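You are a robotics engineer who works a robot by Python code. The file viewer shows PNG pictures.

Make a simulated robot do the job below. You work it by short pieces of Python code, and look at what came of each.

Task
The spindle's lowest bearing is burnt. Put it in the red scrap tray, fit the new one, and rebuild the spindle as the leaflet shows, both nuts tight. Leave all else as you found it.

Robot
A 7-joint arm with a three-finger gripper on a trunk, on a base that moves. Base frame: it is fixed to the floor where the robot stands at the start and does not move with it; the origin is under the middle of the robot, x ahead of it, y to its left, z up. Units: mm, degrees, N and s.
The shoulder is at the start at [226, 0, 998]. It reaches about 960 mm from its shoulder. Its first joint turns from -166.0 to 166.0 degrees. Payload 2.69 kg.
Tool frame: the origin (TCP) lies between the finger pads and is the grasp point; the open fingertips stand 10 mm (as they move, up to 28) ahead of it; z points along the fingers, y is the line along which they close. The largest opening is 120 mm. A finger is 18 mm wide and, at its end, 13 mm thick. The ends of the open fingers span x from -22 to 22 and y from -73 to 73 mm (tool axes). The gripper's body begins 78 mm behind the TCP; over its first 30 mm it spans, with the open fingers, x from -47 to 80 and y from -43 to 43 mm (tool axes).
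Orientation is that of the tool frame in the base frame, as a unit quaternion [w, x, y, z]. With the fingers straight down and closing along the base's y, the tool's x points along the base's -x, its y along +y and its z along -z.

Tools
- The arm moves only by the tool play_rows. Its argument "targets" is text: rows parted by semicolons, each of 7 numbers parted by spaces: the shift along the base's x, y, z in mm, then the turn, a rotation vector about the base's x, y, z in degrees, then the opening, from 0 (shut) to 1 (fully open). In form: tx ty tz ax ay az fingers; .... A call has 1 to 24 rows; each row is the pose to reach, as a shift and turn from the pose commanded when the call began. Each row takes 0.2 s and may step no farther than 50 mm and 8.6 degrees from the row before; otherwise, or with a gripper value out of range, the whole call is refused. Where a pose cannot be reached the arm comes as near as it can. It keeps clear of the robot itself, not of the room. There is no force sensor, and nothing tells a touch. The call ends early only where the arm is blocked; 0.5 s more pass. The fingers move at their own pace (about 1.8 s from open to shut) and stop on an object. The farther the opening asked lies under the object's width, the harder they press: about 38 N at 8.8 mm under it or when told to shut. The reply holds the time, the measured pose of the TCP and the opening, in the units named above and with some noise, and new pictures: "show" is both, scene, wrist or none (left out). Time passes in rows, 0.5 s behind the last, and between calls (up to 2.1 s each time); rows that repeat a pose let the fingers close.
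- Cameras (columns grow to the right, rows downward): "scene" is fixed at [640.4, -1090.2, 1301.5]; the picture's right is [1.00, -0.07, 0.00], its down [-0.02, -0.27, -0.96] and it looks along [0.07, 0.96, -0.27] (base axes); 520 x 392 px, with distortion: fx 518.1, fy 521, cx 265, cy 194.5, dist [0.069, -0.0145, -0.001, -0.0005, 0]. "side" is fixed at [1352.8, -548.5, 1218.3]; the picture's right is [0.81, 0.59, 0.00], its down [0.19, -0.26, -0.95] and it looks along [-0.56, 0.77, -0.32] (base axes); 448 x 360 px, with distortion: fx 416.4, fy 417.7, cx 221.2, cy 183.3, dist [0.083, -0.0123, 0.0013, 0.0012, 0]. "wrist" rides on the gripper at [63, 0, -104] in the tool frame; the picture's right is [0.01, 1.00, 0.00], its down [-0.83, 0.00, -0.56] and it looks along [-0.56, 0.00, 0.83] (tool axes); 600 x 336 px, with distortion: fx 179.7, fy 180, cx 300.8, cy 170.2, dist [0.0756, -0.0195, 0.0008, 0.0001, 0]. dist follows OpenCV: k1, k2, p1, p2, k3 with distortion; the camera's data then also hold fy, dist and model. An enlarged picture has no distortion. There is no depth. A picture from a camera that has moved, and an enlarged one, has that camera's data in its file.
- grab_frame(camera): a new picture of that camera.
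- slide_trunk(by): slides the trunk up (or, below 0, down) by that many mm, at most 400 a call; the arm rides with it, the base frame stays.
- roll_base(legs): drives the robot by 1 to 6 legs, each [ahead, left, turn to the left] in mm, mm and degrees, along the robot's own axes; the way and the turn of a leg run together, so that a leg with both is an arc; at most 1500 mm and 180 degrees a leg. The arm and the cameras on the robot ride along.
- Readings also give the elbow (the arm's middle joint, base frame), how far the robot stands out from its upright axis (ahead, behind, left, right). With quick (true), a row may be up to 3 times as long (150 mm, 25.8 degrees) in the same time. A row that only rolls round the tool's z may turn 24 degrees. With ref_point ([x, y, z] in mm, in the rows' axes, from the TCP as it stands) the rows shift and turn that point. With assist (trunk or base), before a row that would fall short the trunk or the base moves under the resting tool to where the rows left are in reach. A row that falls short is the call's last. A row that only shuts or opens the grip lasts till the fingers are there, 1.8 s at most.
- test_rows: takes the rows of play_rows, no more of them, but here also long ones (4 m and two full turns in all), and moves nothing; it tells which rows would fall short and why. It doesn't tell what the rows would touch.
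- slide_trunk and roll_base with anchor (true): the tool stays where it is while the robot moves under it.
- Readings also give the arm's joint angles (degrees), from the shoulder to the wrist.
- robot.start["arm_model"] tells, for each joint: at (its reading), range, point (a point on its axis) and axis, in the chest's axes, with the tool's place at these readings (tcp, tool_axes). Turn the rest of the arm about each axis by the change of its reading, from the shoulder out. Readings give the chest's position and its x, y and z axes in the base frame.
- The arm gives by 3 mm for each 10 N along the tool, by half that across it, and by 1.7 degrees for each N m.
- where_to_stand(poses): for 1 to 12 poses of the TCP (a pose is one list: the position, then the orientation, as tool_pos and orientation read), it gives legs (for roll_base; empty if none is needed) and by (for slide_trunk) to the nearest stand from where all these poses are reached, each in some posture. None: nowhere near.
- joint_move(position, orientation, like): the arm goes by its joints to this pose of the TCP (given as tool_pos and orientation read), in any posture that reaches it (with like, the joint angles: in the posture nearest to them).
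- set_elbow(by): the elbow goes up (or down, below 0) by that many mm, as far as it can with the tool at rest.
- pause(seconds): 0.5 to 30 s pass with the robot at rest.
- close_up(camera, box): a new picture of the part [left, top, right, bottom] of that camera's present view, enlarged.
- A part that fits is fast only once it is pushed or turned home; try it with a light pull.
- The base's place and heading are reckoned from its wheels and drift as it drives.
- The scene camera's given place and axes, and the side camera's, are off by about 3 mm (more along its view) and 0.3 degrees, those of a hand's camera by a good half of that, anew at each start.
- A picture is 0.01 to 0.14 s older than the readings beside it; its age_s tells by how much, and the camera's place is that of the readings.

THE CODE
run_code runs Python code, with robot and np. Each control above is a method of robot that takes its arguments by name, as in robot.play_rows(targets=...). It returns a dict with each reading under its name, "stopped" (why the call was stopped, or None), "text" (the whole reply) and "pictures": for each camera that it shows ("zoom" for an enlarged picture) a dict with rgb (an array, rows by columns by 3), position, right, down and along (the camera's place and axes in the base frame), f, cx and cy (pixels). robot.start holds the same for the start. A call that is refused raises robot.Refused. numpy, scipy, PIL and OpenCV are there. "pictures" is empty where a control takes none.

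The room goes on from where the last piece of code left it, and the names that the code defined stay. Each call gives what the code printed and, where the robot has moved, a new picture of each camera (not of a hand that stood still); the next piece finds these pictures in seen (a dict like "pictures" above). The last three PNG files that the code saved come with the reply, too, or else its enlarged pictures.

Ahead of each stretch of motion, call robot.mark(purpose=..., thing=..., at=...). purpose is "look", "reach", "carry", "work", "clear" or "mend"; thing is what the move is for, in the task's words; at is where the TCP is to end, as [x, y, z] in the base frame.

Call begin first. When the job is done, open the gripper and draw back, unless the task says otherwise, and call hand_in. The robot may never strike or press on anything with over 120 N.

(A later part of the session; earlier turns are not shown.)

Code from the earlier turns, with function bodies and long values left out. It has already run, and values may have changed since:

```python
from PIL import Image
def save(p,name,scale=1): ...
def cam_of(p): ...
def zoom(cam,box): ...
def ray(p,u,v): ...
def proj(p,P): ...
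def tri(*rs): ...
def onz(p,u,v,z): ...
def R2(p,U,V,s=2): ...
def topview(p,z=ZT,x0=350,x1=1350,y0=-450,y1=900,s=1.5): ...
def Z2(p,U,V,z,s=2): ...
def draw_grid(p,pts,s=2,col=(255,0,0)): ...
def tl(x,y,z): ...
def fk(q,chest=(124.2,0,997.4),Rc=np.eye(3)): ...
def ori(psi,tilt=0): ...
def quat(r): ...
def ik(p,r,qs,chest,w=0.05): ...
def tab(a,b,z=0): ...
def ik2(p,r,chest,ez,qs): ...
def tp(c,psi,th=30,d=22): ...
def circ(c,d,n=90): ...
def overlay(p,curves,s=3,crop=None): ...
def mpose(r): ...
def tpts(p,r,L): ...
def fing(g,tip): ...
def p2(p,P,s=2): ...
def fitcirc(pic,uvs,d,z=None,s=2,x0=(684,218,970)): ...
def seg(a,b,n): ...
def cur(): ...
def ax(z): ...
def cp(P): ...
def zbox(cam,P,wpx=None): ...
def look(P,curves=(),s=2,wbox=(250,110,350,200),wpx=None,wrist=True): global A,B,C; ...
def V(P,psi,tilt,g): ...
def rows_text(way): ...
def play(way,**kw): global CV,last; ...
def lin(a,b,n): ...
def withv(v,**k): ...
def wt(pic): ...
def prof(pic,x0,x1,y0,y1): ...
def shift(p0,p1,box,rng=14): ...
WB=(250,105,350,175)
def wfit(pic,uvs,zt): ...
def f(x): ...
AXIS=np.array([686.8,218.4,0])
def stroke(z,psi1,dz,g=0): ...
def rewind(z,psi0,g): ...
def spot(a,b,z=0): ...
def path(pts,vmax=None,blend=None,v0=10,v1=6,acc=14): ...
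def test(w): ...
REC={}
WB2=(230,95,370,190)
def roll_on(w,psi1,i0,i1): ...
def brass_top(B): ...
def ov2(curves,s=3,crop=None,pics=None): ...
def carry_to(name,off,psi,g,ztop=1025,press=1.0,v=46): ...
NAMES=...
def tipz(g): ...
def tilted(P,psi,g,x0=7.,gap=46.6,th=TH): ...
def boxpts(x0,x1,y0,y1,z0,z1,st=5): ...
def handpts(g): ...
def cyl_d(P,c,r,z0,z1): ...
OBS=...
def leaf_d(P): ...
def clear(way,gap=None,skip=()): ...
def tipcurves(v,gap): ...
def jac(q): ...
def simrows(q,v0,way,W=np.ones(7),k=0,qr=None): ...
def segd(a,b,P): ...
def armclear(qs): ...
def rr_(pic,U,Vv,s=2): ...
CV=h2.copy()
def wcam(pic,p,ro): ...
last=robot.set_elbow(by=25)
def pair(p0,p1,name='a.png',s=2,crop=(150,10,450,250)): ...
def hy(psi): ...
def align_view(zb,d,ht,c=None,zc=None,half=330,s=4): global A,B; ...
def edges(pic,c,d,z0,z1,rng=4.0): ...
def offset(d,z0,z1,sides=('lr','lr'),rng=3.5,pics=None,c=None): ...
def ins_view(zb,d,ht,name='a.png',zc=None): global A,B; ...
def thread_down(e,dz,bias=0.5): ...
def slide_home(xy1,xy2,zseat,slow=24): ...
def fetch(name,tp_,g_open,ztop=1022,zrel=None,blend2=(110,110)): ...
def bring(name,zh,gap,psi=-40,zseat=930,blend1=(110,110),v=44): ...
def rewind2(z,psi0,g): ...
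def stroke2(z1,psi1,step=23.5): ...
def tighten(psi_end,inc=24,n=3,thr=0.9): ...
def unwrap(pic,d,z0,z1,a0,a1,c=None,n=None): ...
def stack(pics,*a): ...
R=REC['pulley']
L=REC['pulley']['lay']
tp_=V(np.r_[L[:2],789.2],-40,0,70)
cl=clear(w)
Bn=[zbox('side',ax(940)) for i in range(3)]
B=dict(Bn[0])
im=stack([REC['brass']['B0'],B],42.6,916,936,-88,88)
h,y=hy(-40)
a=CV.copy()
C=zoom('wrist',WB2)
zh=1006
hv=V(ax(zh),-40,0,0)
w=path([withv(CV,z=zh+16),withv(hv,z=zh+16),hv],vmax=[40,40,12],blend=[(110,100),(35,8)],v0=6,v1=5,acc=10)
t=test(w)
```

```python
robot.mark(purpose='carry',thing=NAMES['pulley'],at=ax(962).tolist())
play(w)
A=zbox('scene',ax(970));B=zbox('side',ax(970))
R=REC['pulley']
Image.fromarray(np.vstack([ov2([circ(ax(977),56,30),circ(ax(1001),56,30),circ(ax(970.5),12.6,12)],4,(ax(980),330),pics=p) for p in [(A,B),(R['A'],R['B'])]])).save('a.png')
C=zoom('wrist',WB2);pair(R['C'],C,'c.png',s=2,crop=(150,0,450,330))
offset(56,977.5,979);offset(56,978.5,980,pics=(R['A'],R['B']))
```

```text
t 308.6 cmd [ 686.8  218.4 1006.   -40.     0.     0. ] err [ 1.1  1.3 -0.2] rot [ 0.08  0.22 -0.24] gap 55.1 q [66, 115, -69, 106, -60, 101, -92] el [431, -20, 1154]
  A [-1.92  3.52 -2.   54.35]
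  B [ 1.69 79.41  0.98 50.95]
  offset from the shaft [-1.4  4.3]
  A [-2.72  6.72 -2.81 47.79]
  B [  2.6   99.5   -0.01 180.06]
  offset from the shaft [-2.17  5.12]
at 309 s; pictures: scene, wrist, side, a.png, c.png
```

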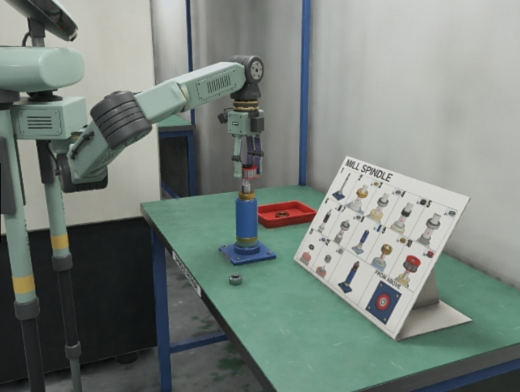

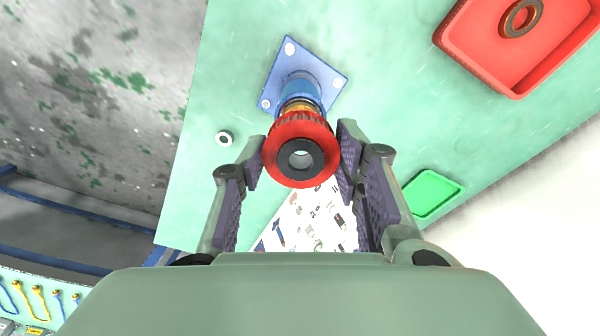

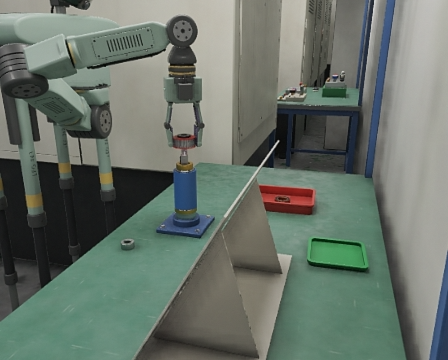

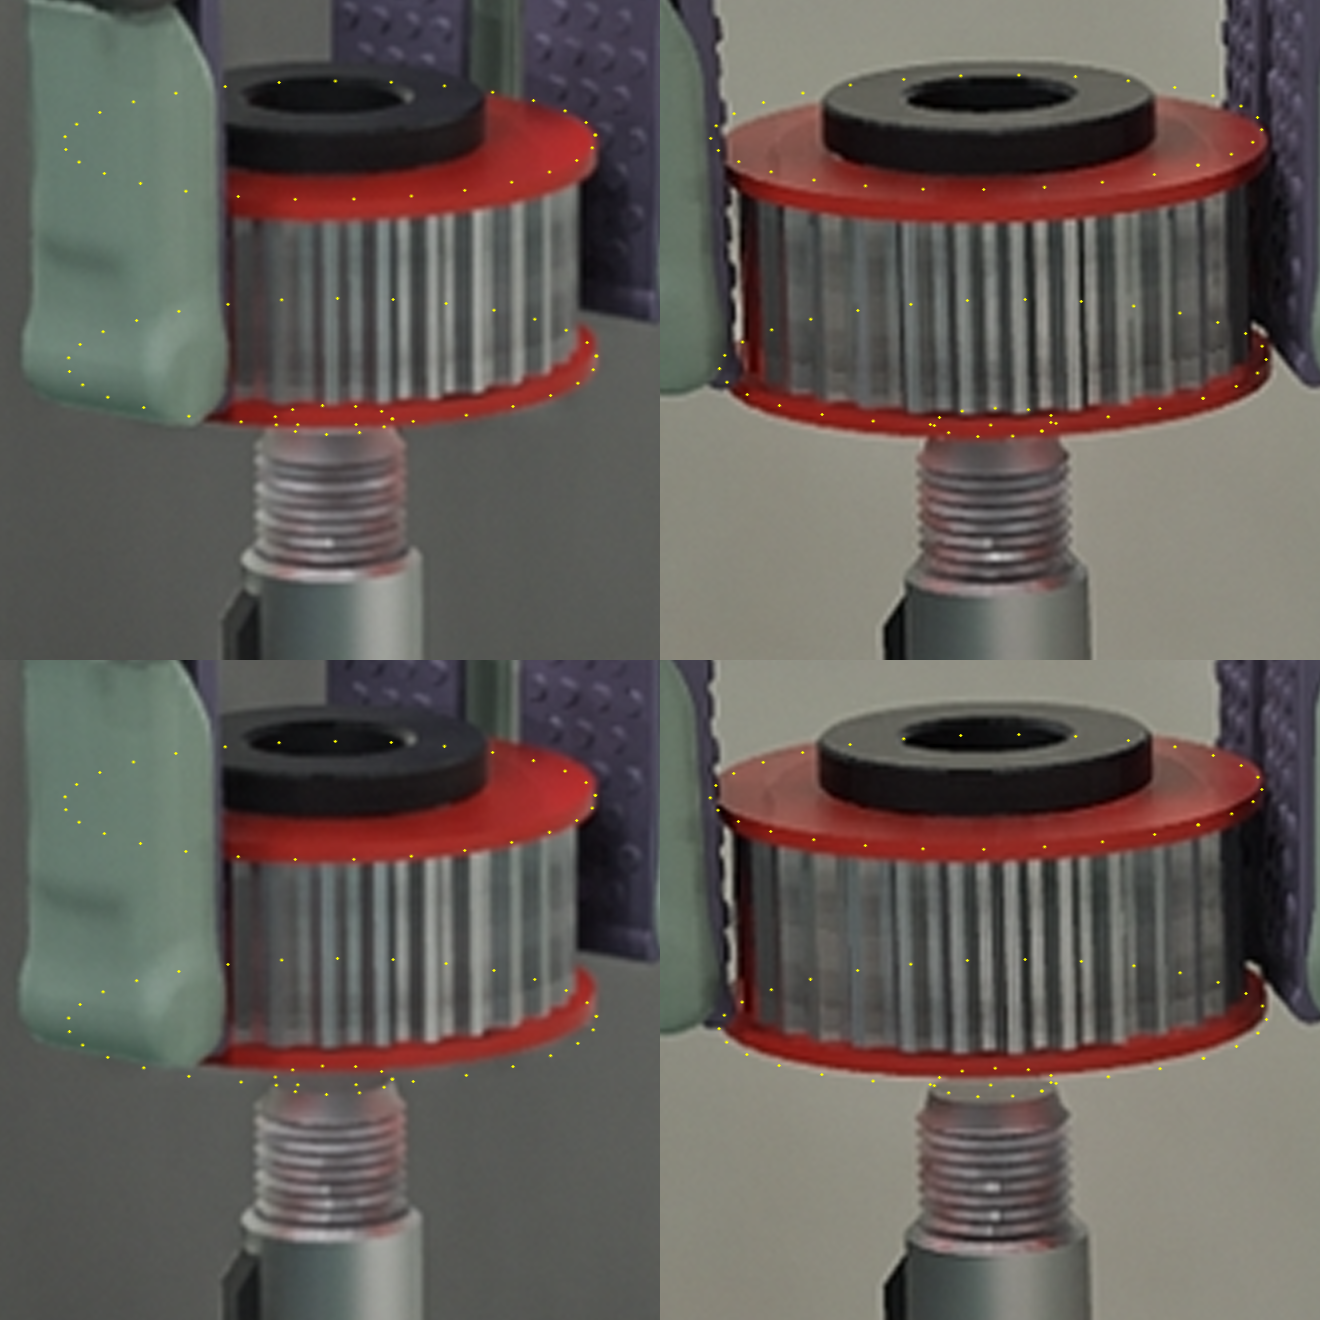

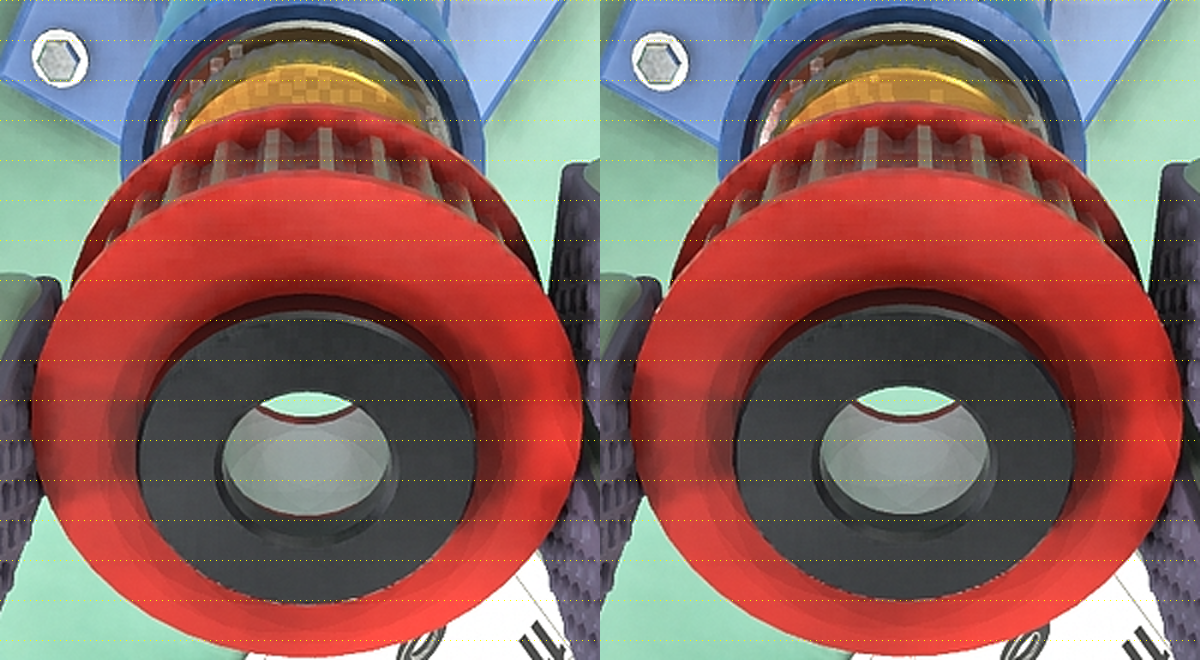

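```python
a=CV.copy();a[:2]+=[0.0,-0.8]
play(path([withv(a,z=1002),withv(a,z=988)],vmax=[5,7],v0=3,v1=3))
A=zbox('scene',ax(970));B=zbox('side',ax(970))
Image.fromarray(ov2([circ(ax(958.5),56,30),circ(ax(980.5),56,30)],4,(ax(965),330))).save('a.png')
C=zoom('wrist',WB2);pair(R['Cg'],C,'c.png',s=2,crop=(150,0,450,330))
```

```text
t 309.6 cmd [686.8 217.6 988.  -40.    0.    0. ] err [ 0.6  1.  -1.2] rot [ 0.04  0.11 -0.24] gap 55.1 q [66, 114, -70, 107, -61, 100, -92] el [431, -24, 1142]
at 310 s; pictures: scene, wrist, side, a.png, c.png
```

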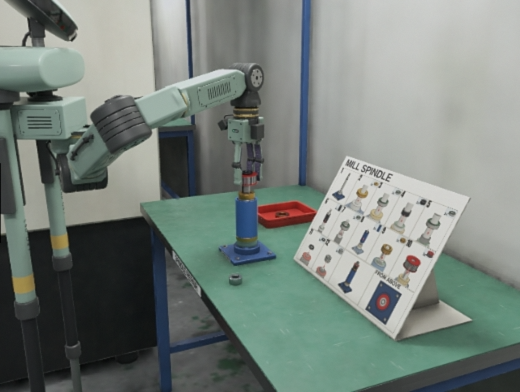

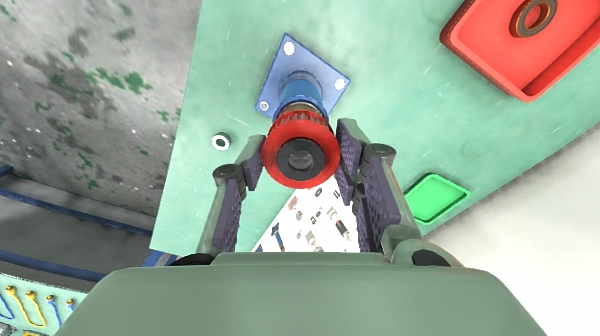

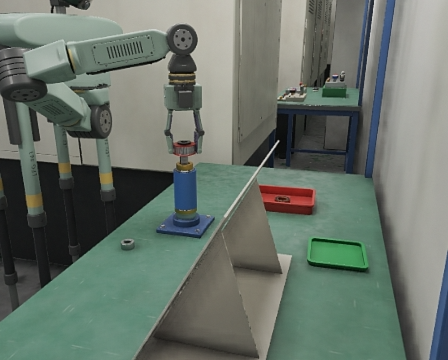

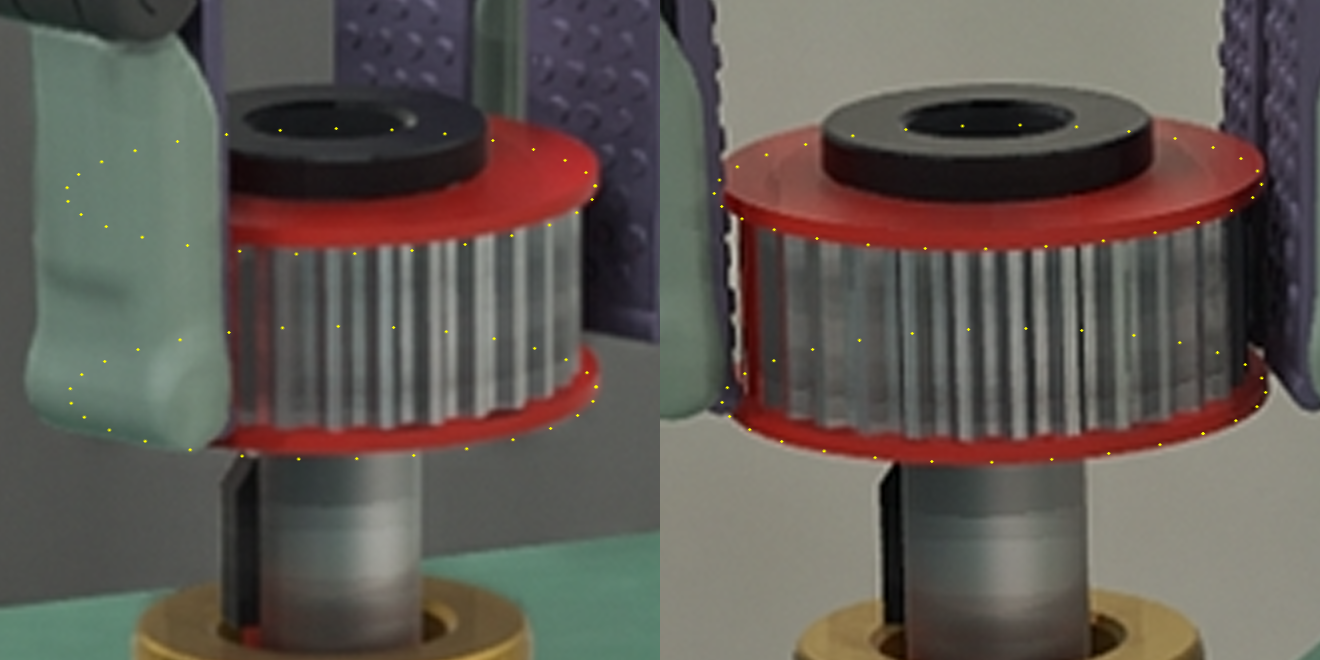

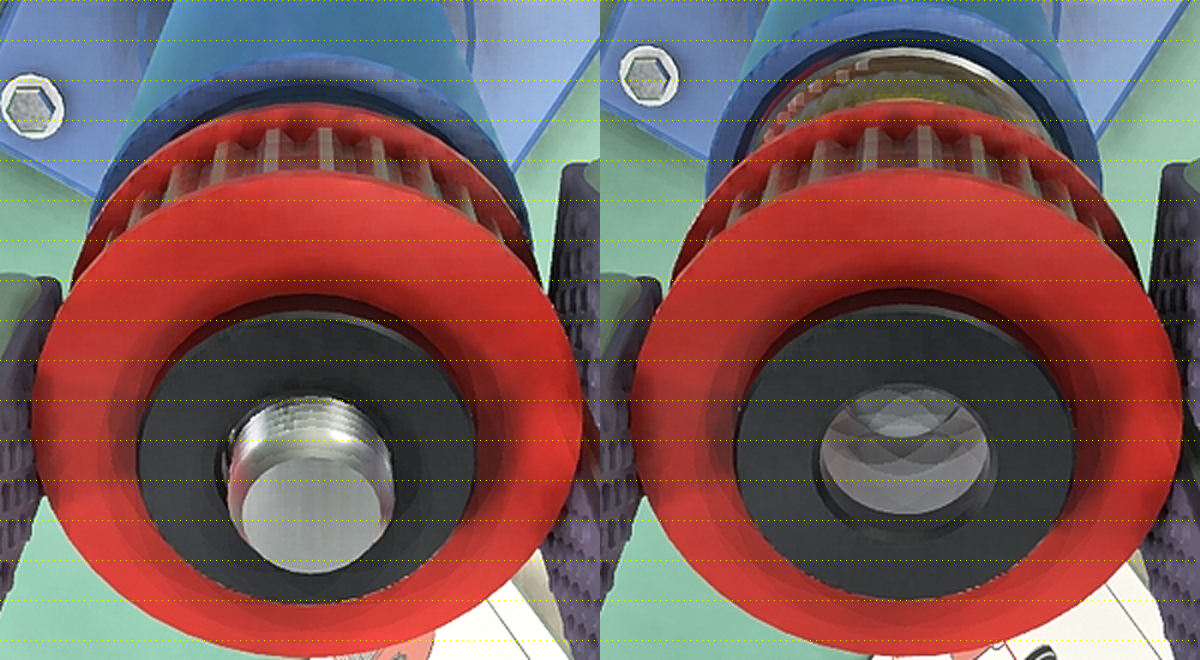

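```python
a=CV.copy();a[:2]+=[-0.6,-0.3]
play([withv(a,z=z) for z in (987,984,981,978,975.5)])
A=zbox('scene',ax(970));B=zbox('side',ax(970))
Image.fromarray(ov2([circ(ax(946.5),56,30),circ(ax(968.5),56,30)],4,(ax(955),330))).save('a.png')
C=zoom('wrist',WB2);pair(R['Cg'],C,'c.png',s=2,crop=(150,0,450,330))
```

```text
t 310.8 cmd [686.2 217.3 975.5 -40.    0.    0. ] err [0.5 0.6 1.7] rot [ 0.22 -0.08 -0.24] gap 55.1 q [66, 113, -71, 109, -62, 99, -91] el [430, -25, 1140]
at 311 s; pictures: scene, wrist, side, a.png, c.png
```

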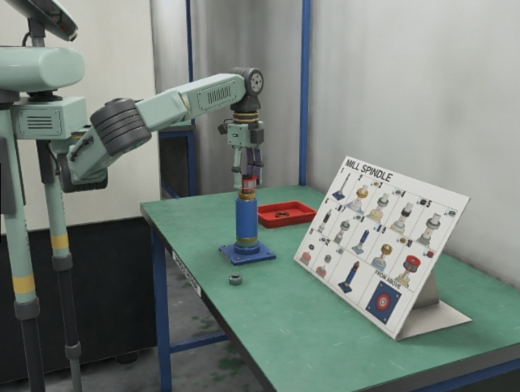

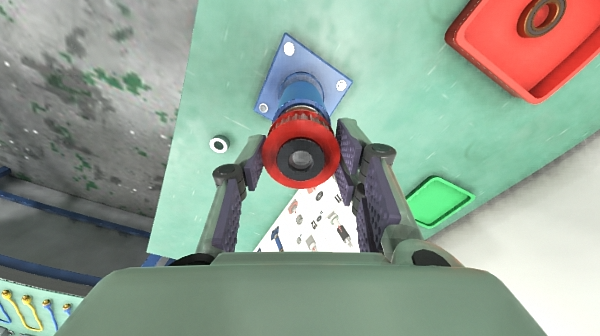

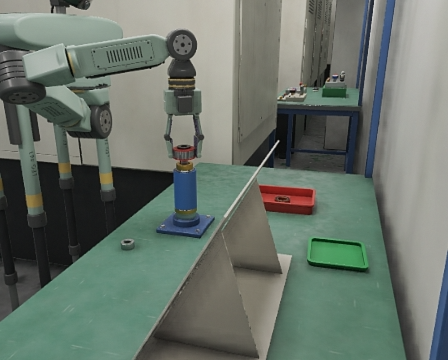

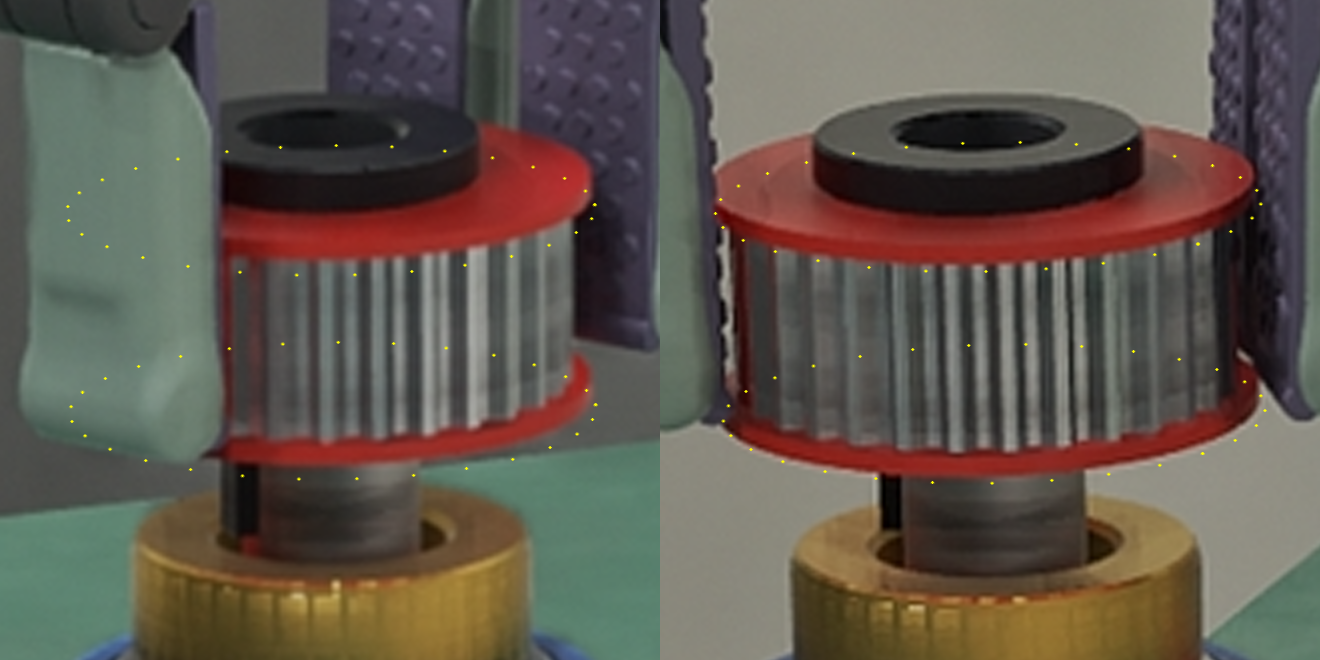

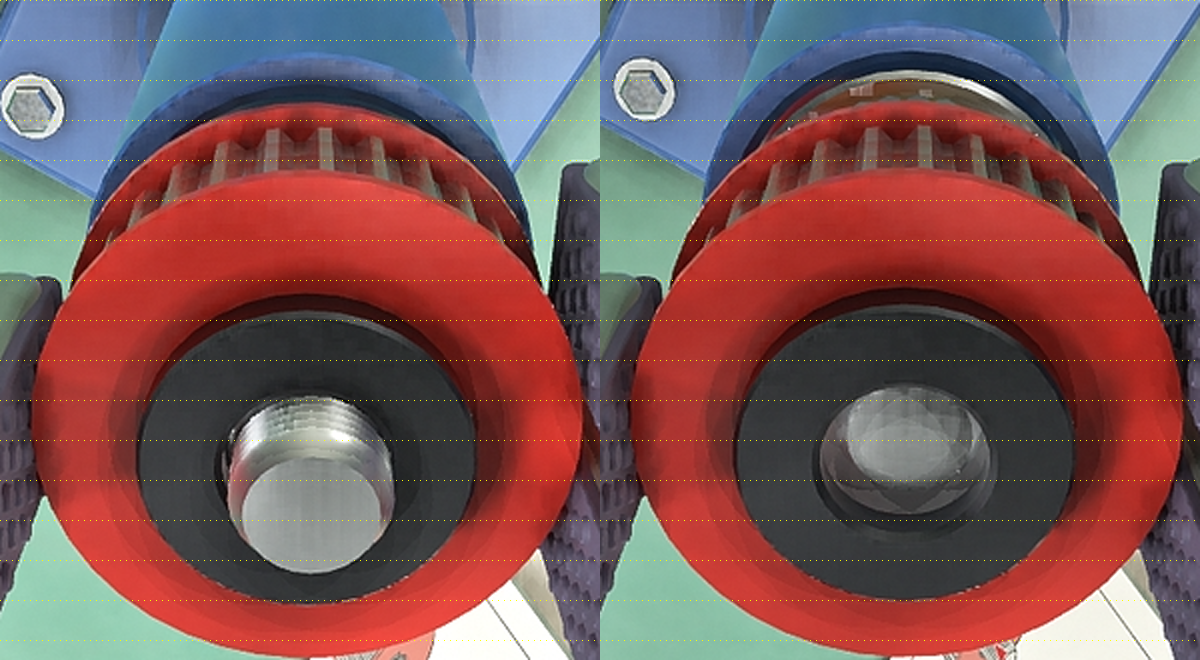

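```python
a=CV.copy();a[:2]+=[0.2,0.3]
play([withv(a,z=z) for z in (973,969.5,966,963,960.3)])
A=zbox('scene',ax(970));B=zbox('side',ax(970))
Image.fromarray(np.vstack([ov2([circ(ax(932.7),56,30),circ(ax(956.7),56,30)],4,(ax(950),300),pics=p) for p in [(A,B),(R['A0'],R['B0'])]])).save('a.png')
C=zoom('wrist',WB2);pair(R['Cg'],C,'c.png',s=2,crop=(150,0,450,330))
```

```text
t 312.0 cmd [686.4 217.6 960.3 -40.    0.    0. ] err [-0.7  1.6  3. ] rot [ 0.15  0.07 -0.24] gap 55.1 q [66, 112, -72, 110, -63, 98, -91] el [431, -28, 1130]
at 312 s; pictures: scene, wrist, side, a.png, c.png
```

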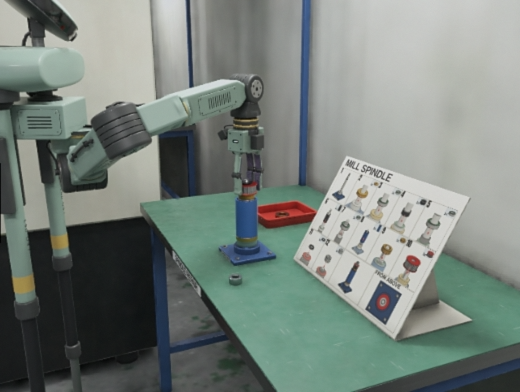

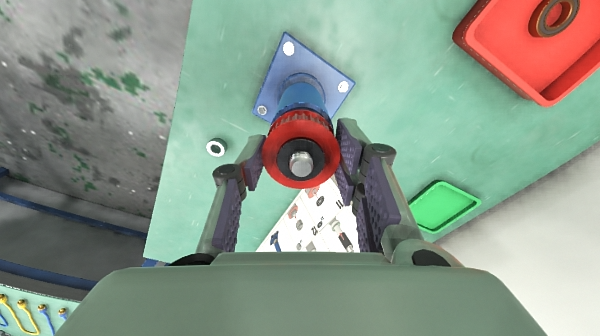

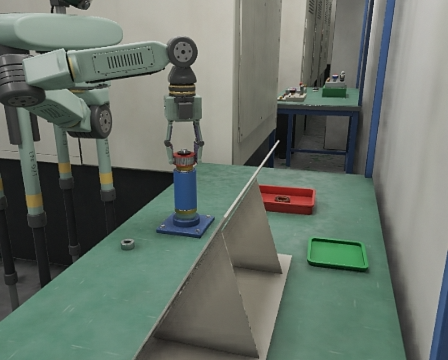

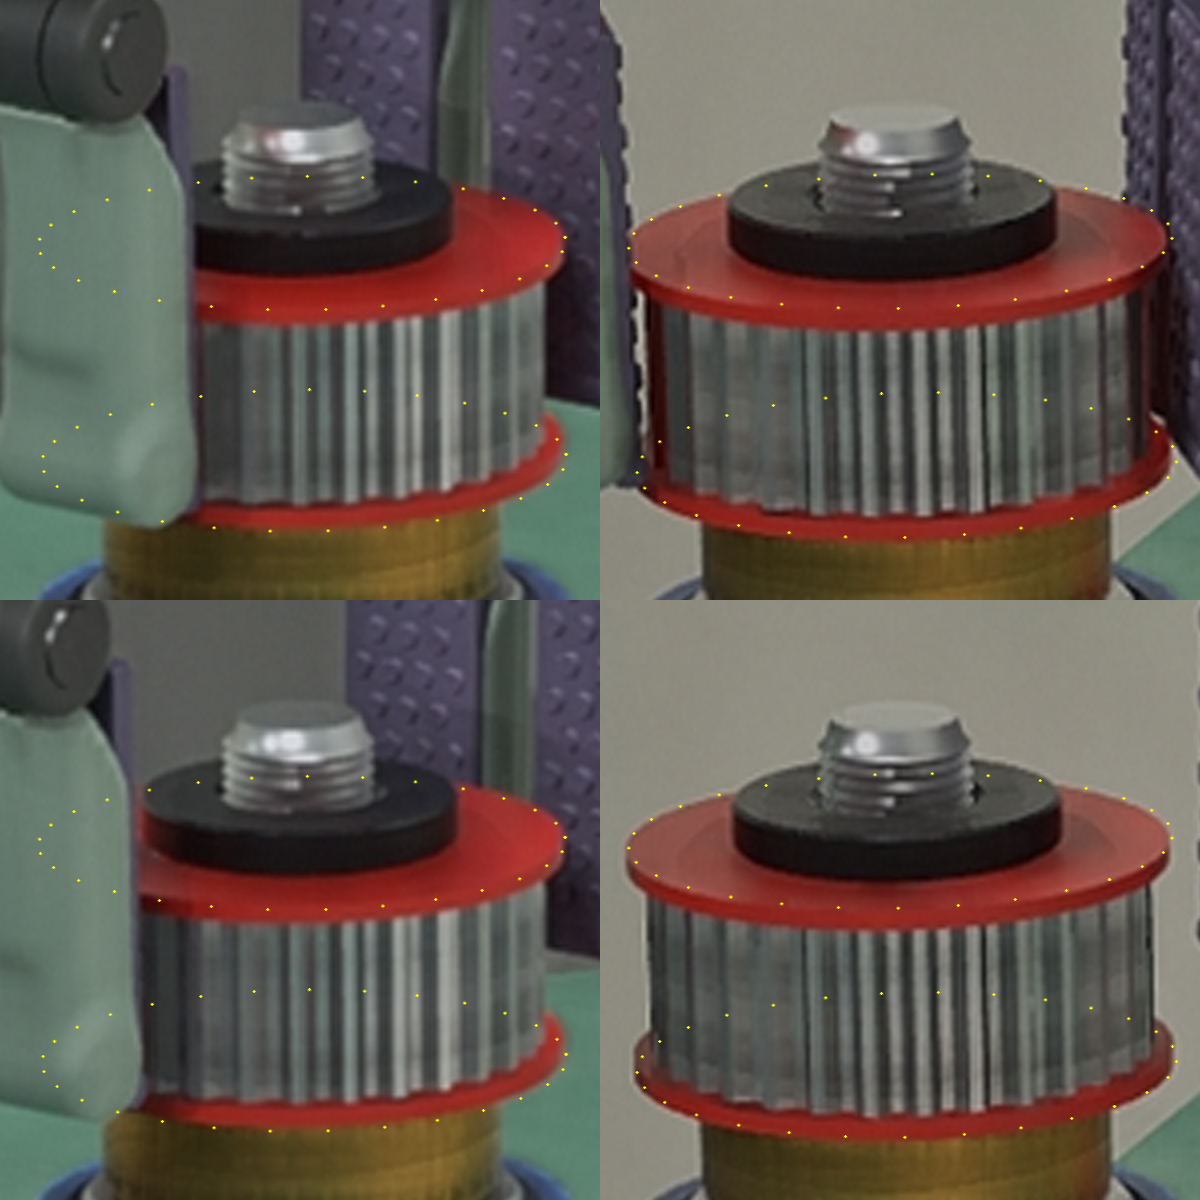

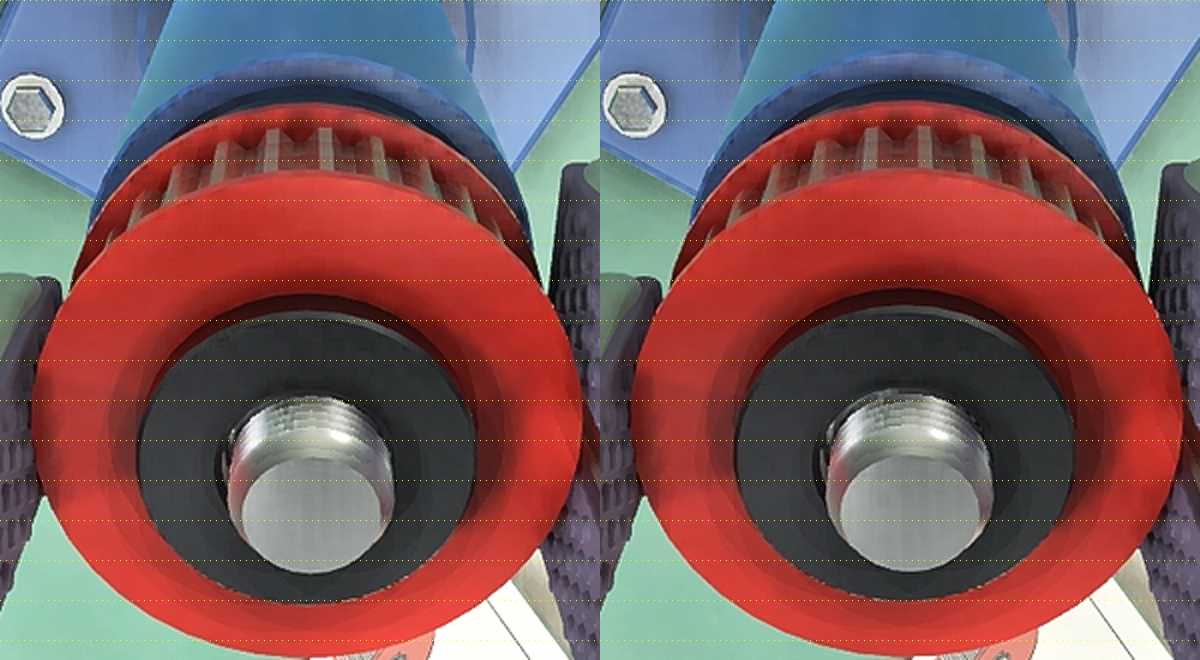

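```python
L=REC['nut']['lay'];tp_=V(np.r_[L[:2],791.2],-25,0,46)
fetch('nut',tp_,70,ztop=1018,zrel=962.5,blend2=(75,110))
C=zoom('wrist',WB2)
print(REC['nut']['Cl']['f'],REC['nut']['C']['f'])
C1=zoom('wrist',WB)
pair(REC['nut']['Cl'],C if REC['nut']['Cl']['f']==C['f'] else C1,'c.png',s=1,crop=(0,0,600,330))
pair(REC['nut']['C'],C if REC['nut']['C']['f']==C['f'] else C1,'b.png',s=1,crop=(0,0,600,330))
```

```text
t 312.8 cmd [686.4 217.6 962.5 -40.    0.   70. ] err [-0.2  1.7  1. ] rot [ 0.15  0.07 -0.24] gap 70.1 q [66, 112, -72, 110, -63, 98, -91] el [432, -31, 1131]
13 every row is in reach {'shaft25': 24.7, 'shaft19': 22.3, 'shaft16': 13.3, 'key': 23.0, 'nut': 7.0, 'table': 2.9}
t 315.9 cmd [654.1  46.5 791.2 -25.    0.   46. ] err [ 0.4 -0.1  0.6] rot [ 0.22 -0.05 -0.18] gap 45.6 q [87, 96, -88, 115, -84, 89, -126] el [323, -98, 1029]
859.5 859.5
at 316 s; pictures: scene, wrist, side, c.png, b.png
```

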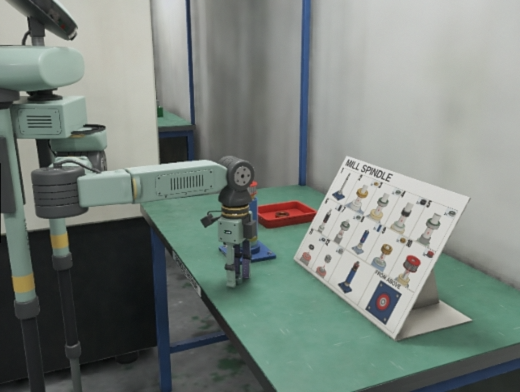

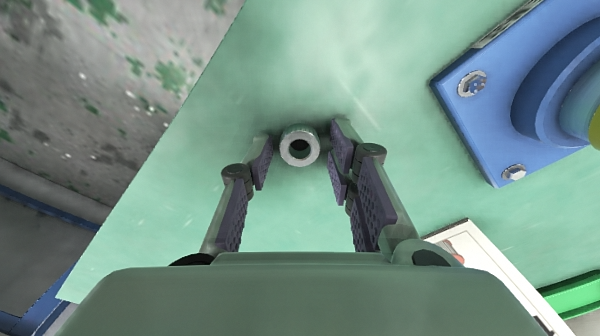

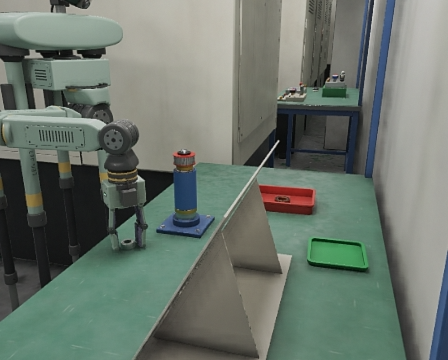

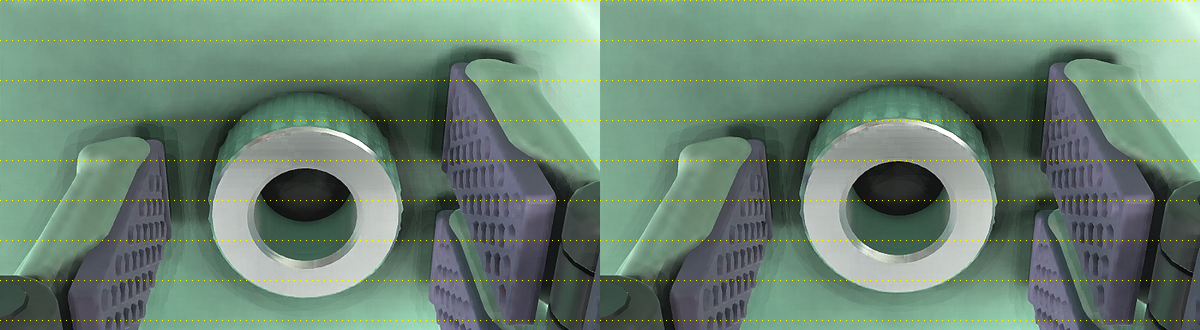

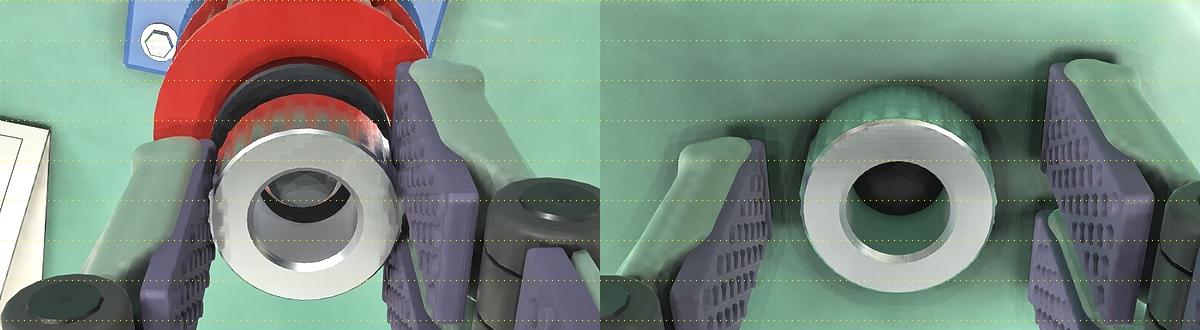

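```python
h,y=hy(-25)
a=CV.copy();a[:3]+=-1.0*y-0.7*h;a[2]=790.8
play([withv(a,g=40),withv(a,g=0)]);assert abs(last['finger_gap']-30.5)<2
C1=zoom('wrist',WB);REC['nut']['Cp']=C1
pair(REC['nut']['C'],C1,'b.png',s=1,crop=(0,0,600,330))
OBS.pop('nut');OBS['pulley']=(np.r_[AXIS[:2]],)+tuple(OBS['shaft16'][1:]) if False else OBS['shaft16']
zh=1005;hv=V(ax(zh),32,0,0)
w=path([withv(CV,z=zh+14,psi=-5),withv(hv,z=zh+14),hv],vmax=[44,44,12],blend=[(110,75),(35,8)],v0=6,v1=5,acc=12)
t=test(w);print(len(w),t,clear(w,31));print(np.round(w)[:,:4].tolist());assert 'every row' in t
robot.mark(purpose='carry',thing=NAMES['nut'],at=ax(999).tolist())
play(w)
A=zbox('scene',ax(970));B=zbox('side',ax(970));R=REC['nut']
Image.fromarray(np.vstack([ov2([circ(ax(974),32,30),circ(ax(990),32,30),circ(ax(970.5),12.6,12)],4,(ax(975),300),pics=p) for p in [(A,B),(R['A'],R['B'])]])).save('a.png')
C1=zoom('wrist',WB);pair(R['C'],C1,'c.png',s=1,crop=(0,0,600,330))
```

```text
t 316.8 cmd [653.1  45.9 790.8 -25.    0.    0. ] err [-0.1  0.2 -1.1] rot [ 0.11 -0.02 -0.18] gap 30.1 q [87, 96, -88, 116, -84, 89, -126] el [323, -93, 1028]
13 every row is in reach {'shaft19': 21.8, 'shaft16': 9.0, 'key': 25.3, 'pulley': 9.0, 'table': 4.9}
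[[653.0, 46.0, 802.0, -24.0], [653.0, 46.0, 824.0, -22.0], [653.0, 46.0, 858.0, -19.0], [653.0, 46.0, 899.0, -15.0], [653.0, 48.0, 942.0, -11.0], [655.0, 57.0, 982.0, -6.0], [660.0, 79.0, 1011.0, 1.0], [666.0, 110.0, 1019.0, 9.0], [672.0, 144.0, 1019.0, 16.0], [679.0, 177.0, 1019.0, 23.0], [684.0, 202.0, 1019.0, 28.0], [687.0, 217.0, 1014.0, 32.0], [687.0, 218.0, 1005.0, 32.0]]
t 319.8 cmd [ 686.8  218.4 1005.    32.     0.     0. ] err [-2.5 -0.2  0.7] rot [ 0.06 -0.22  0.16] gap 30.1 q [64, 111, -66, 106, -63, 105, -162] el [443, -22, 1133]
at 320 s; pictures: scene, wrist, side, b.png, a.png, c.png
```

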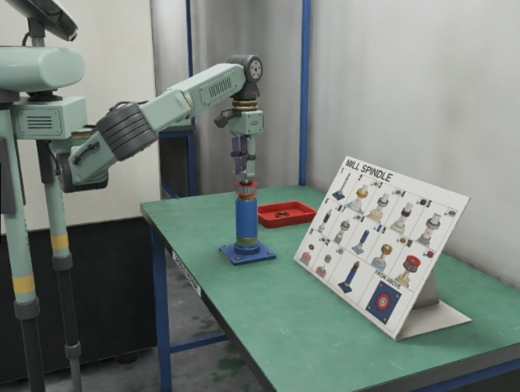

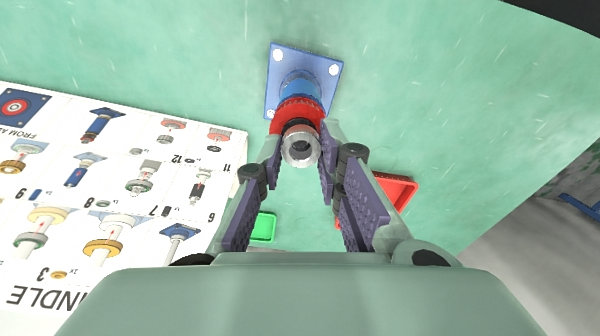

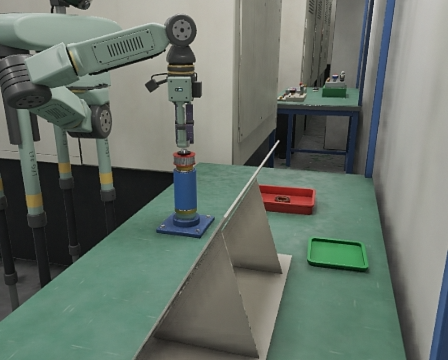

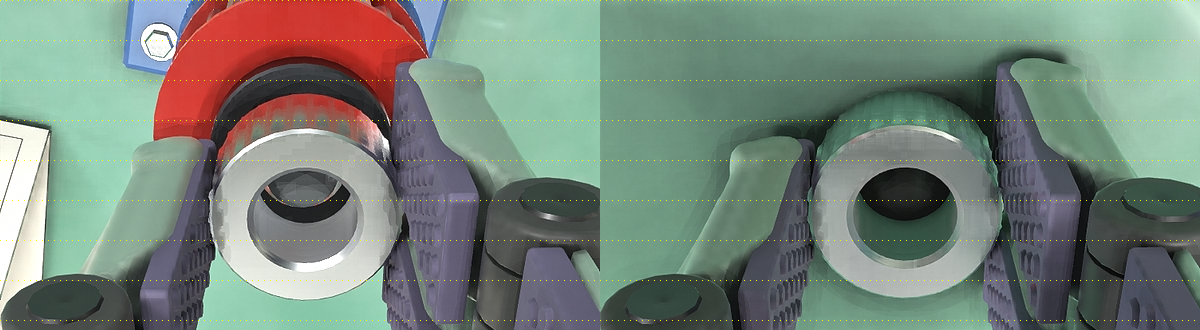

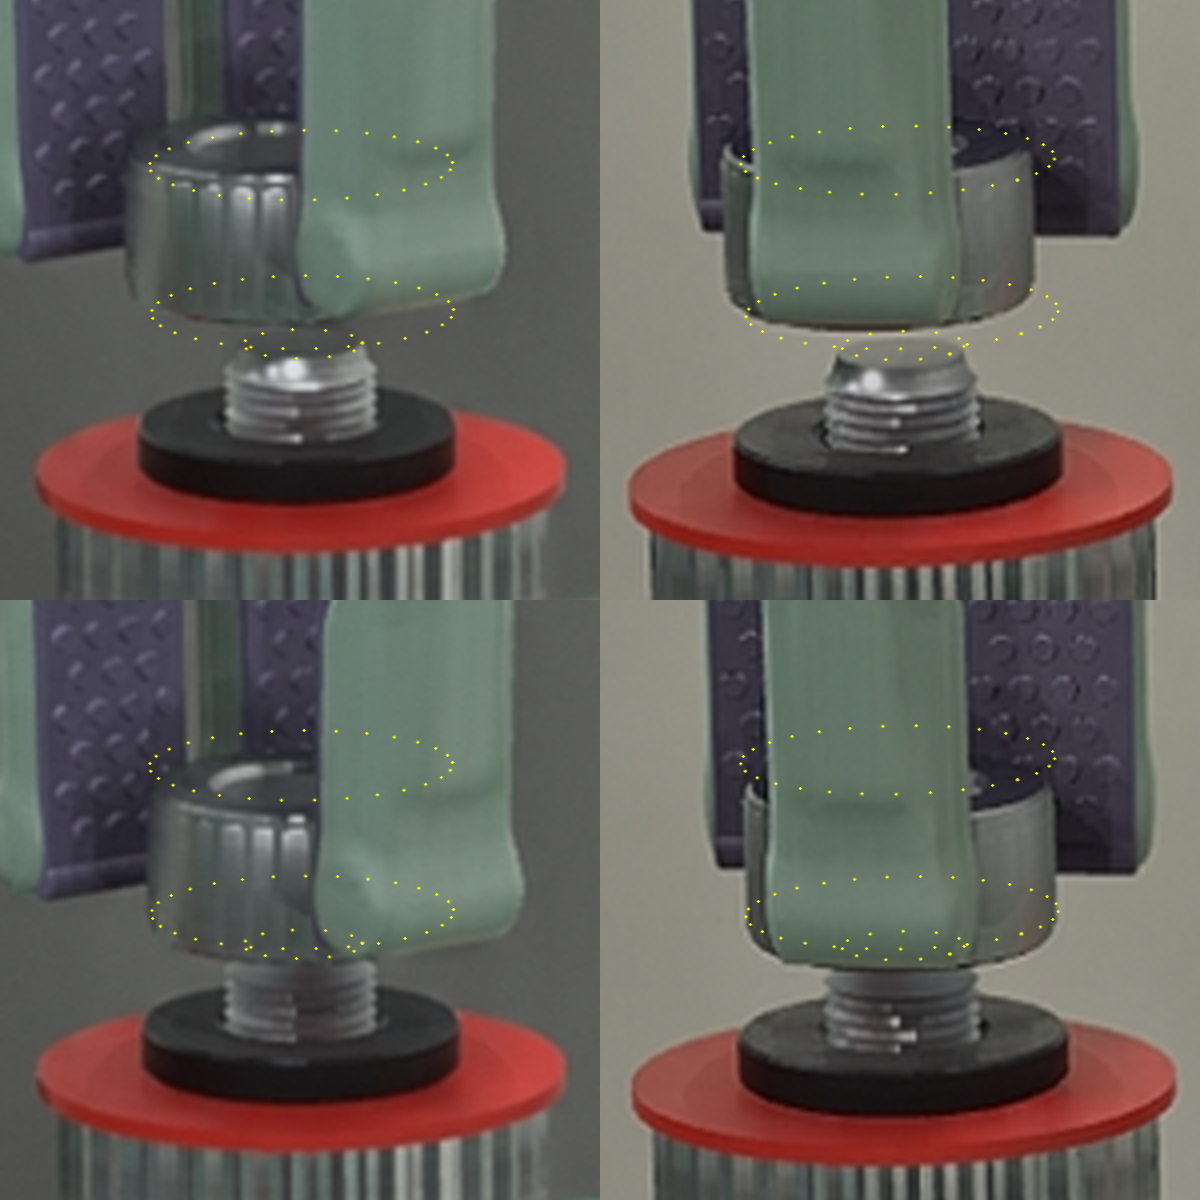

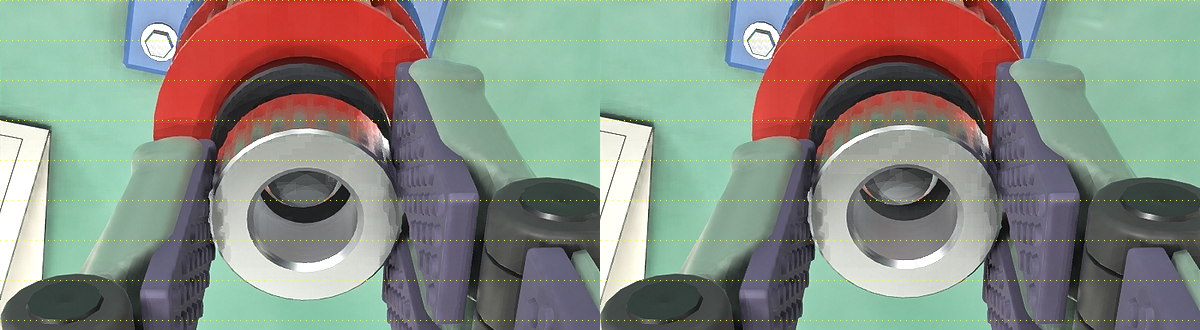

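```python
a=CV.copy();a[:2]+=[1.7,0.6]
play([withv(a,z=1003.5),withv(a,z=1001.8)])
A=zbox('scene',ax(970));B=zbox('side',ax(970))
Image.fromarray(np.vstack([ov2([circ(ax(972),32,30),circ(ax(988),32,30)],4,(ax(975),300),pics=p) for p in [(A,B),(R['A'],R['B'])]])).save('a.png')
```

```text
t 320.4 cmd [ 688.5  219.  1001.8   32.     0.     0. ] err [-2.8  0.2  0.1] rot [ 0.09 -0.33  0.05] gap 30.1 q [64, 110, -67, 106, -63, 105, -162] el [441, -26, 1127]
at 320 s; pictures: scene, wrist, side, a.png
```

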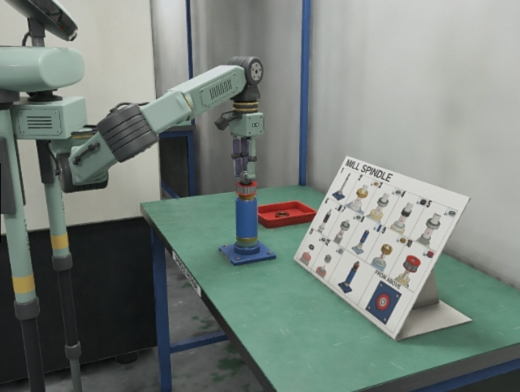

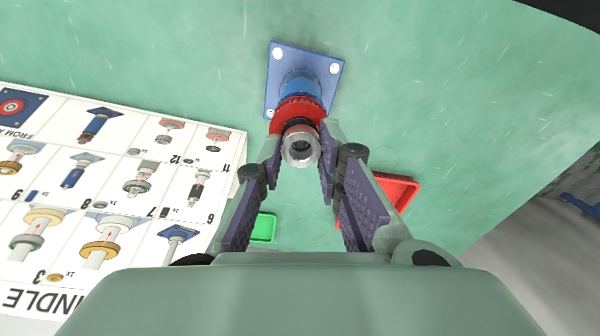

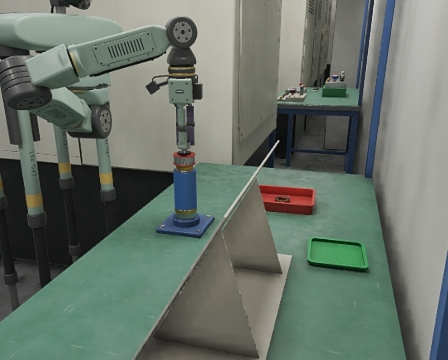

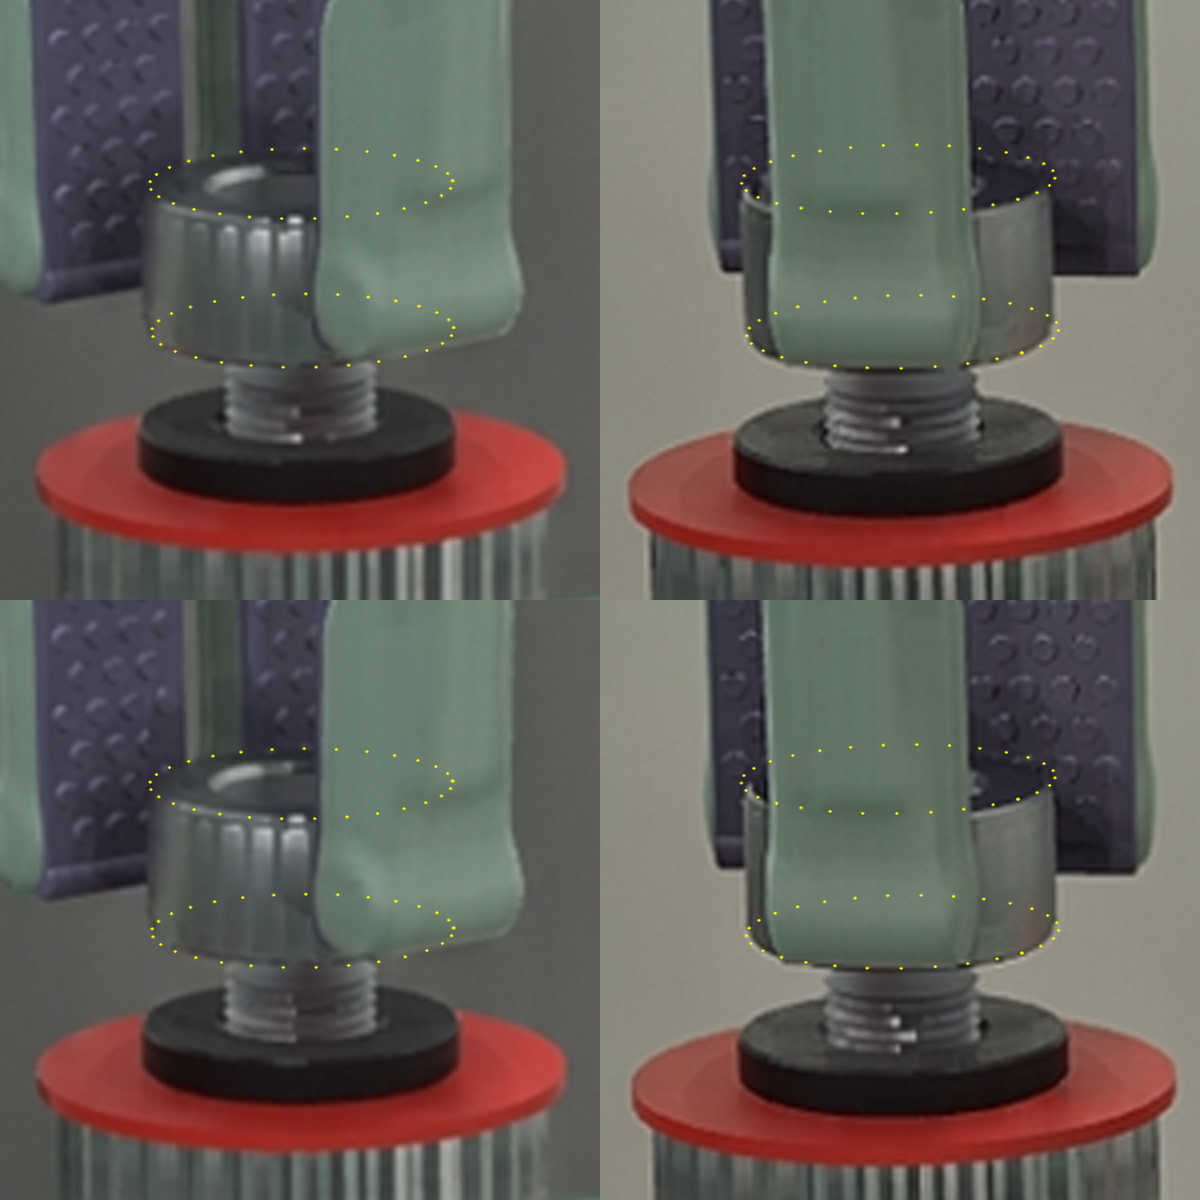

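```python
a=CV.copy();a[0]+=0.1
play([withv(a,z=998.5),withv(a,z=995.7)])
A=zbox('scene',ax(970));B=zbox('side',ax(970));As,Bs=A,B
print('TCP z',last['tool_pos'][2]);assert last['tool_pos'][2]<999.6
CV[3]+=360
robot.mark(purpose='work',thing=NAMES['nut'],at=ax(992).tolist())
w=lin(CV,V(ax(994.4),68,0,0),14)
for i,v in enumerate(w): v[:2]=AXIS[:2]+(CV[:2]-AXIS[:2])*max(0,1-(i+1)/5)
play(w)
A=zbox('scene',ax(970));B=zbox('side',ax(970))
Image.fromarray(np.vstack([ov2([circ(ax(961.7),32,30),circ(ax(977.7),32,30)],4,(ax(972),300),pics=p) for p in [(As,Bs),(A,B)]])).save('a.png')
```

```text
t 321.0 cmd [688.6 219.  995.7  32.    0.    0. ] err [-1.6 -0.4  2.8] rot [ 0.06 -0.22  0.05] gap 30.1 q [64, 110, -67, 106, -63, 105, -162] el [444, -26, 1126]
TCP z 998.5
t 324.3 cmd [686.8 218.4 994.4  68.    0.    0. ] err [ 0.9 -0.4  3.4] rot [-0.09 -0.06  0.24] gap 30.1 q [67, 117, -71, 106, -59, 99, 159] el [422, -18, 1161]
at 324 s; pictures: scene, wrist, side, a.png
```

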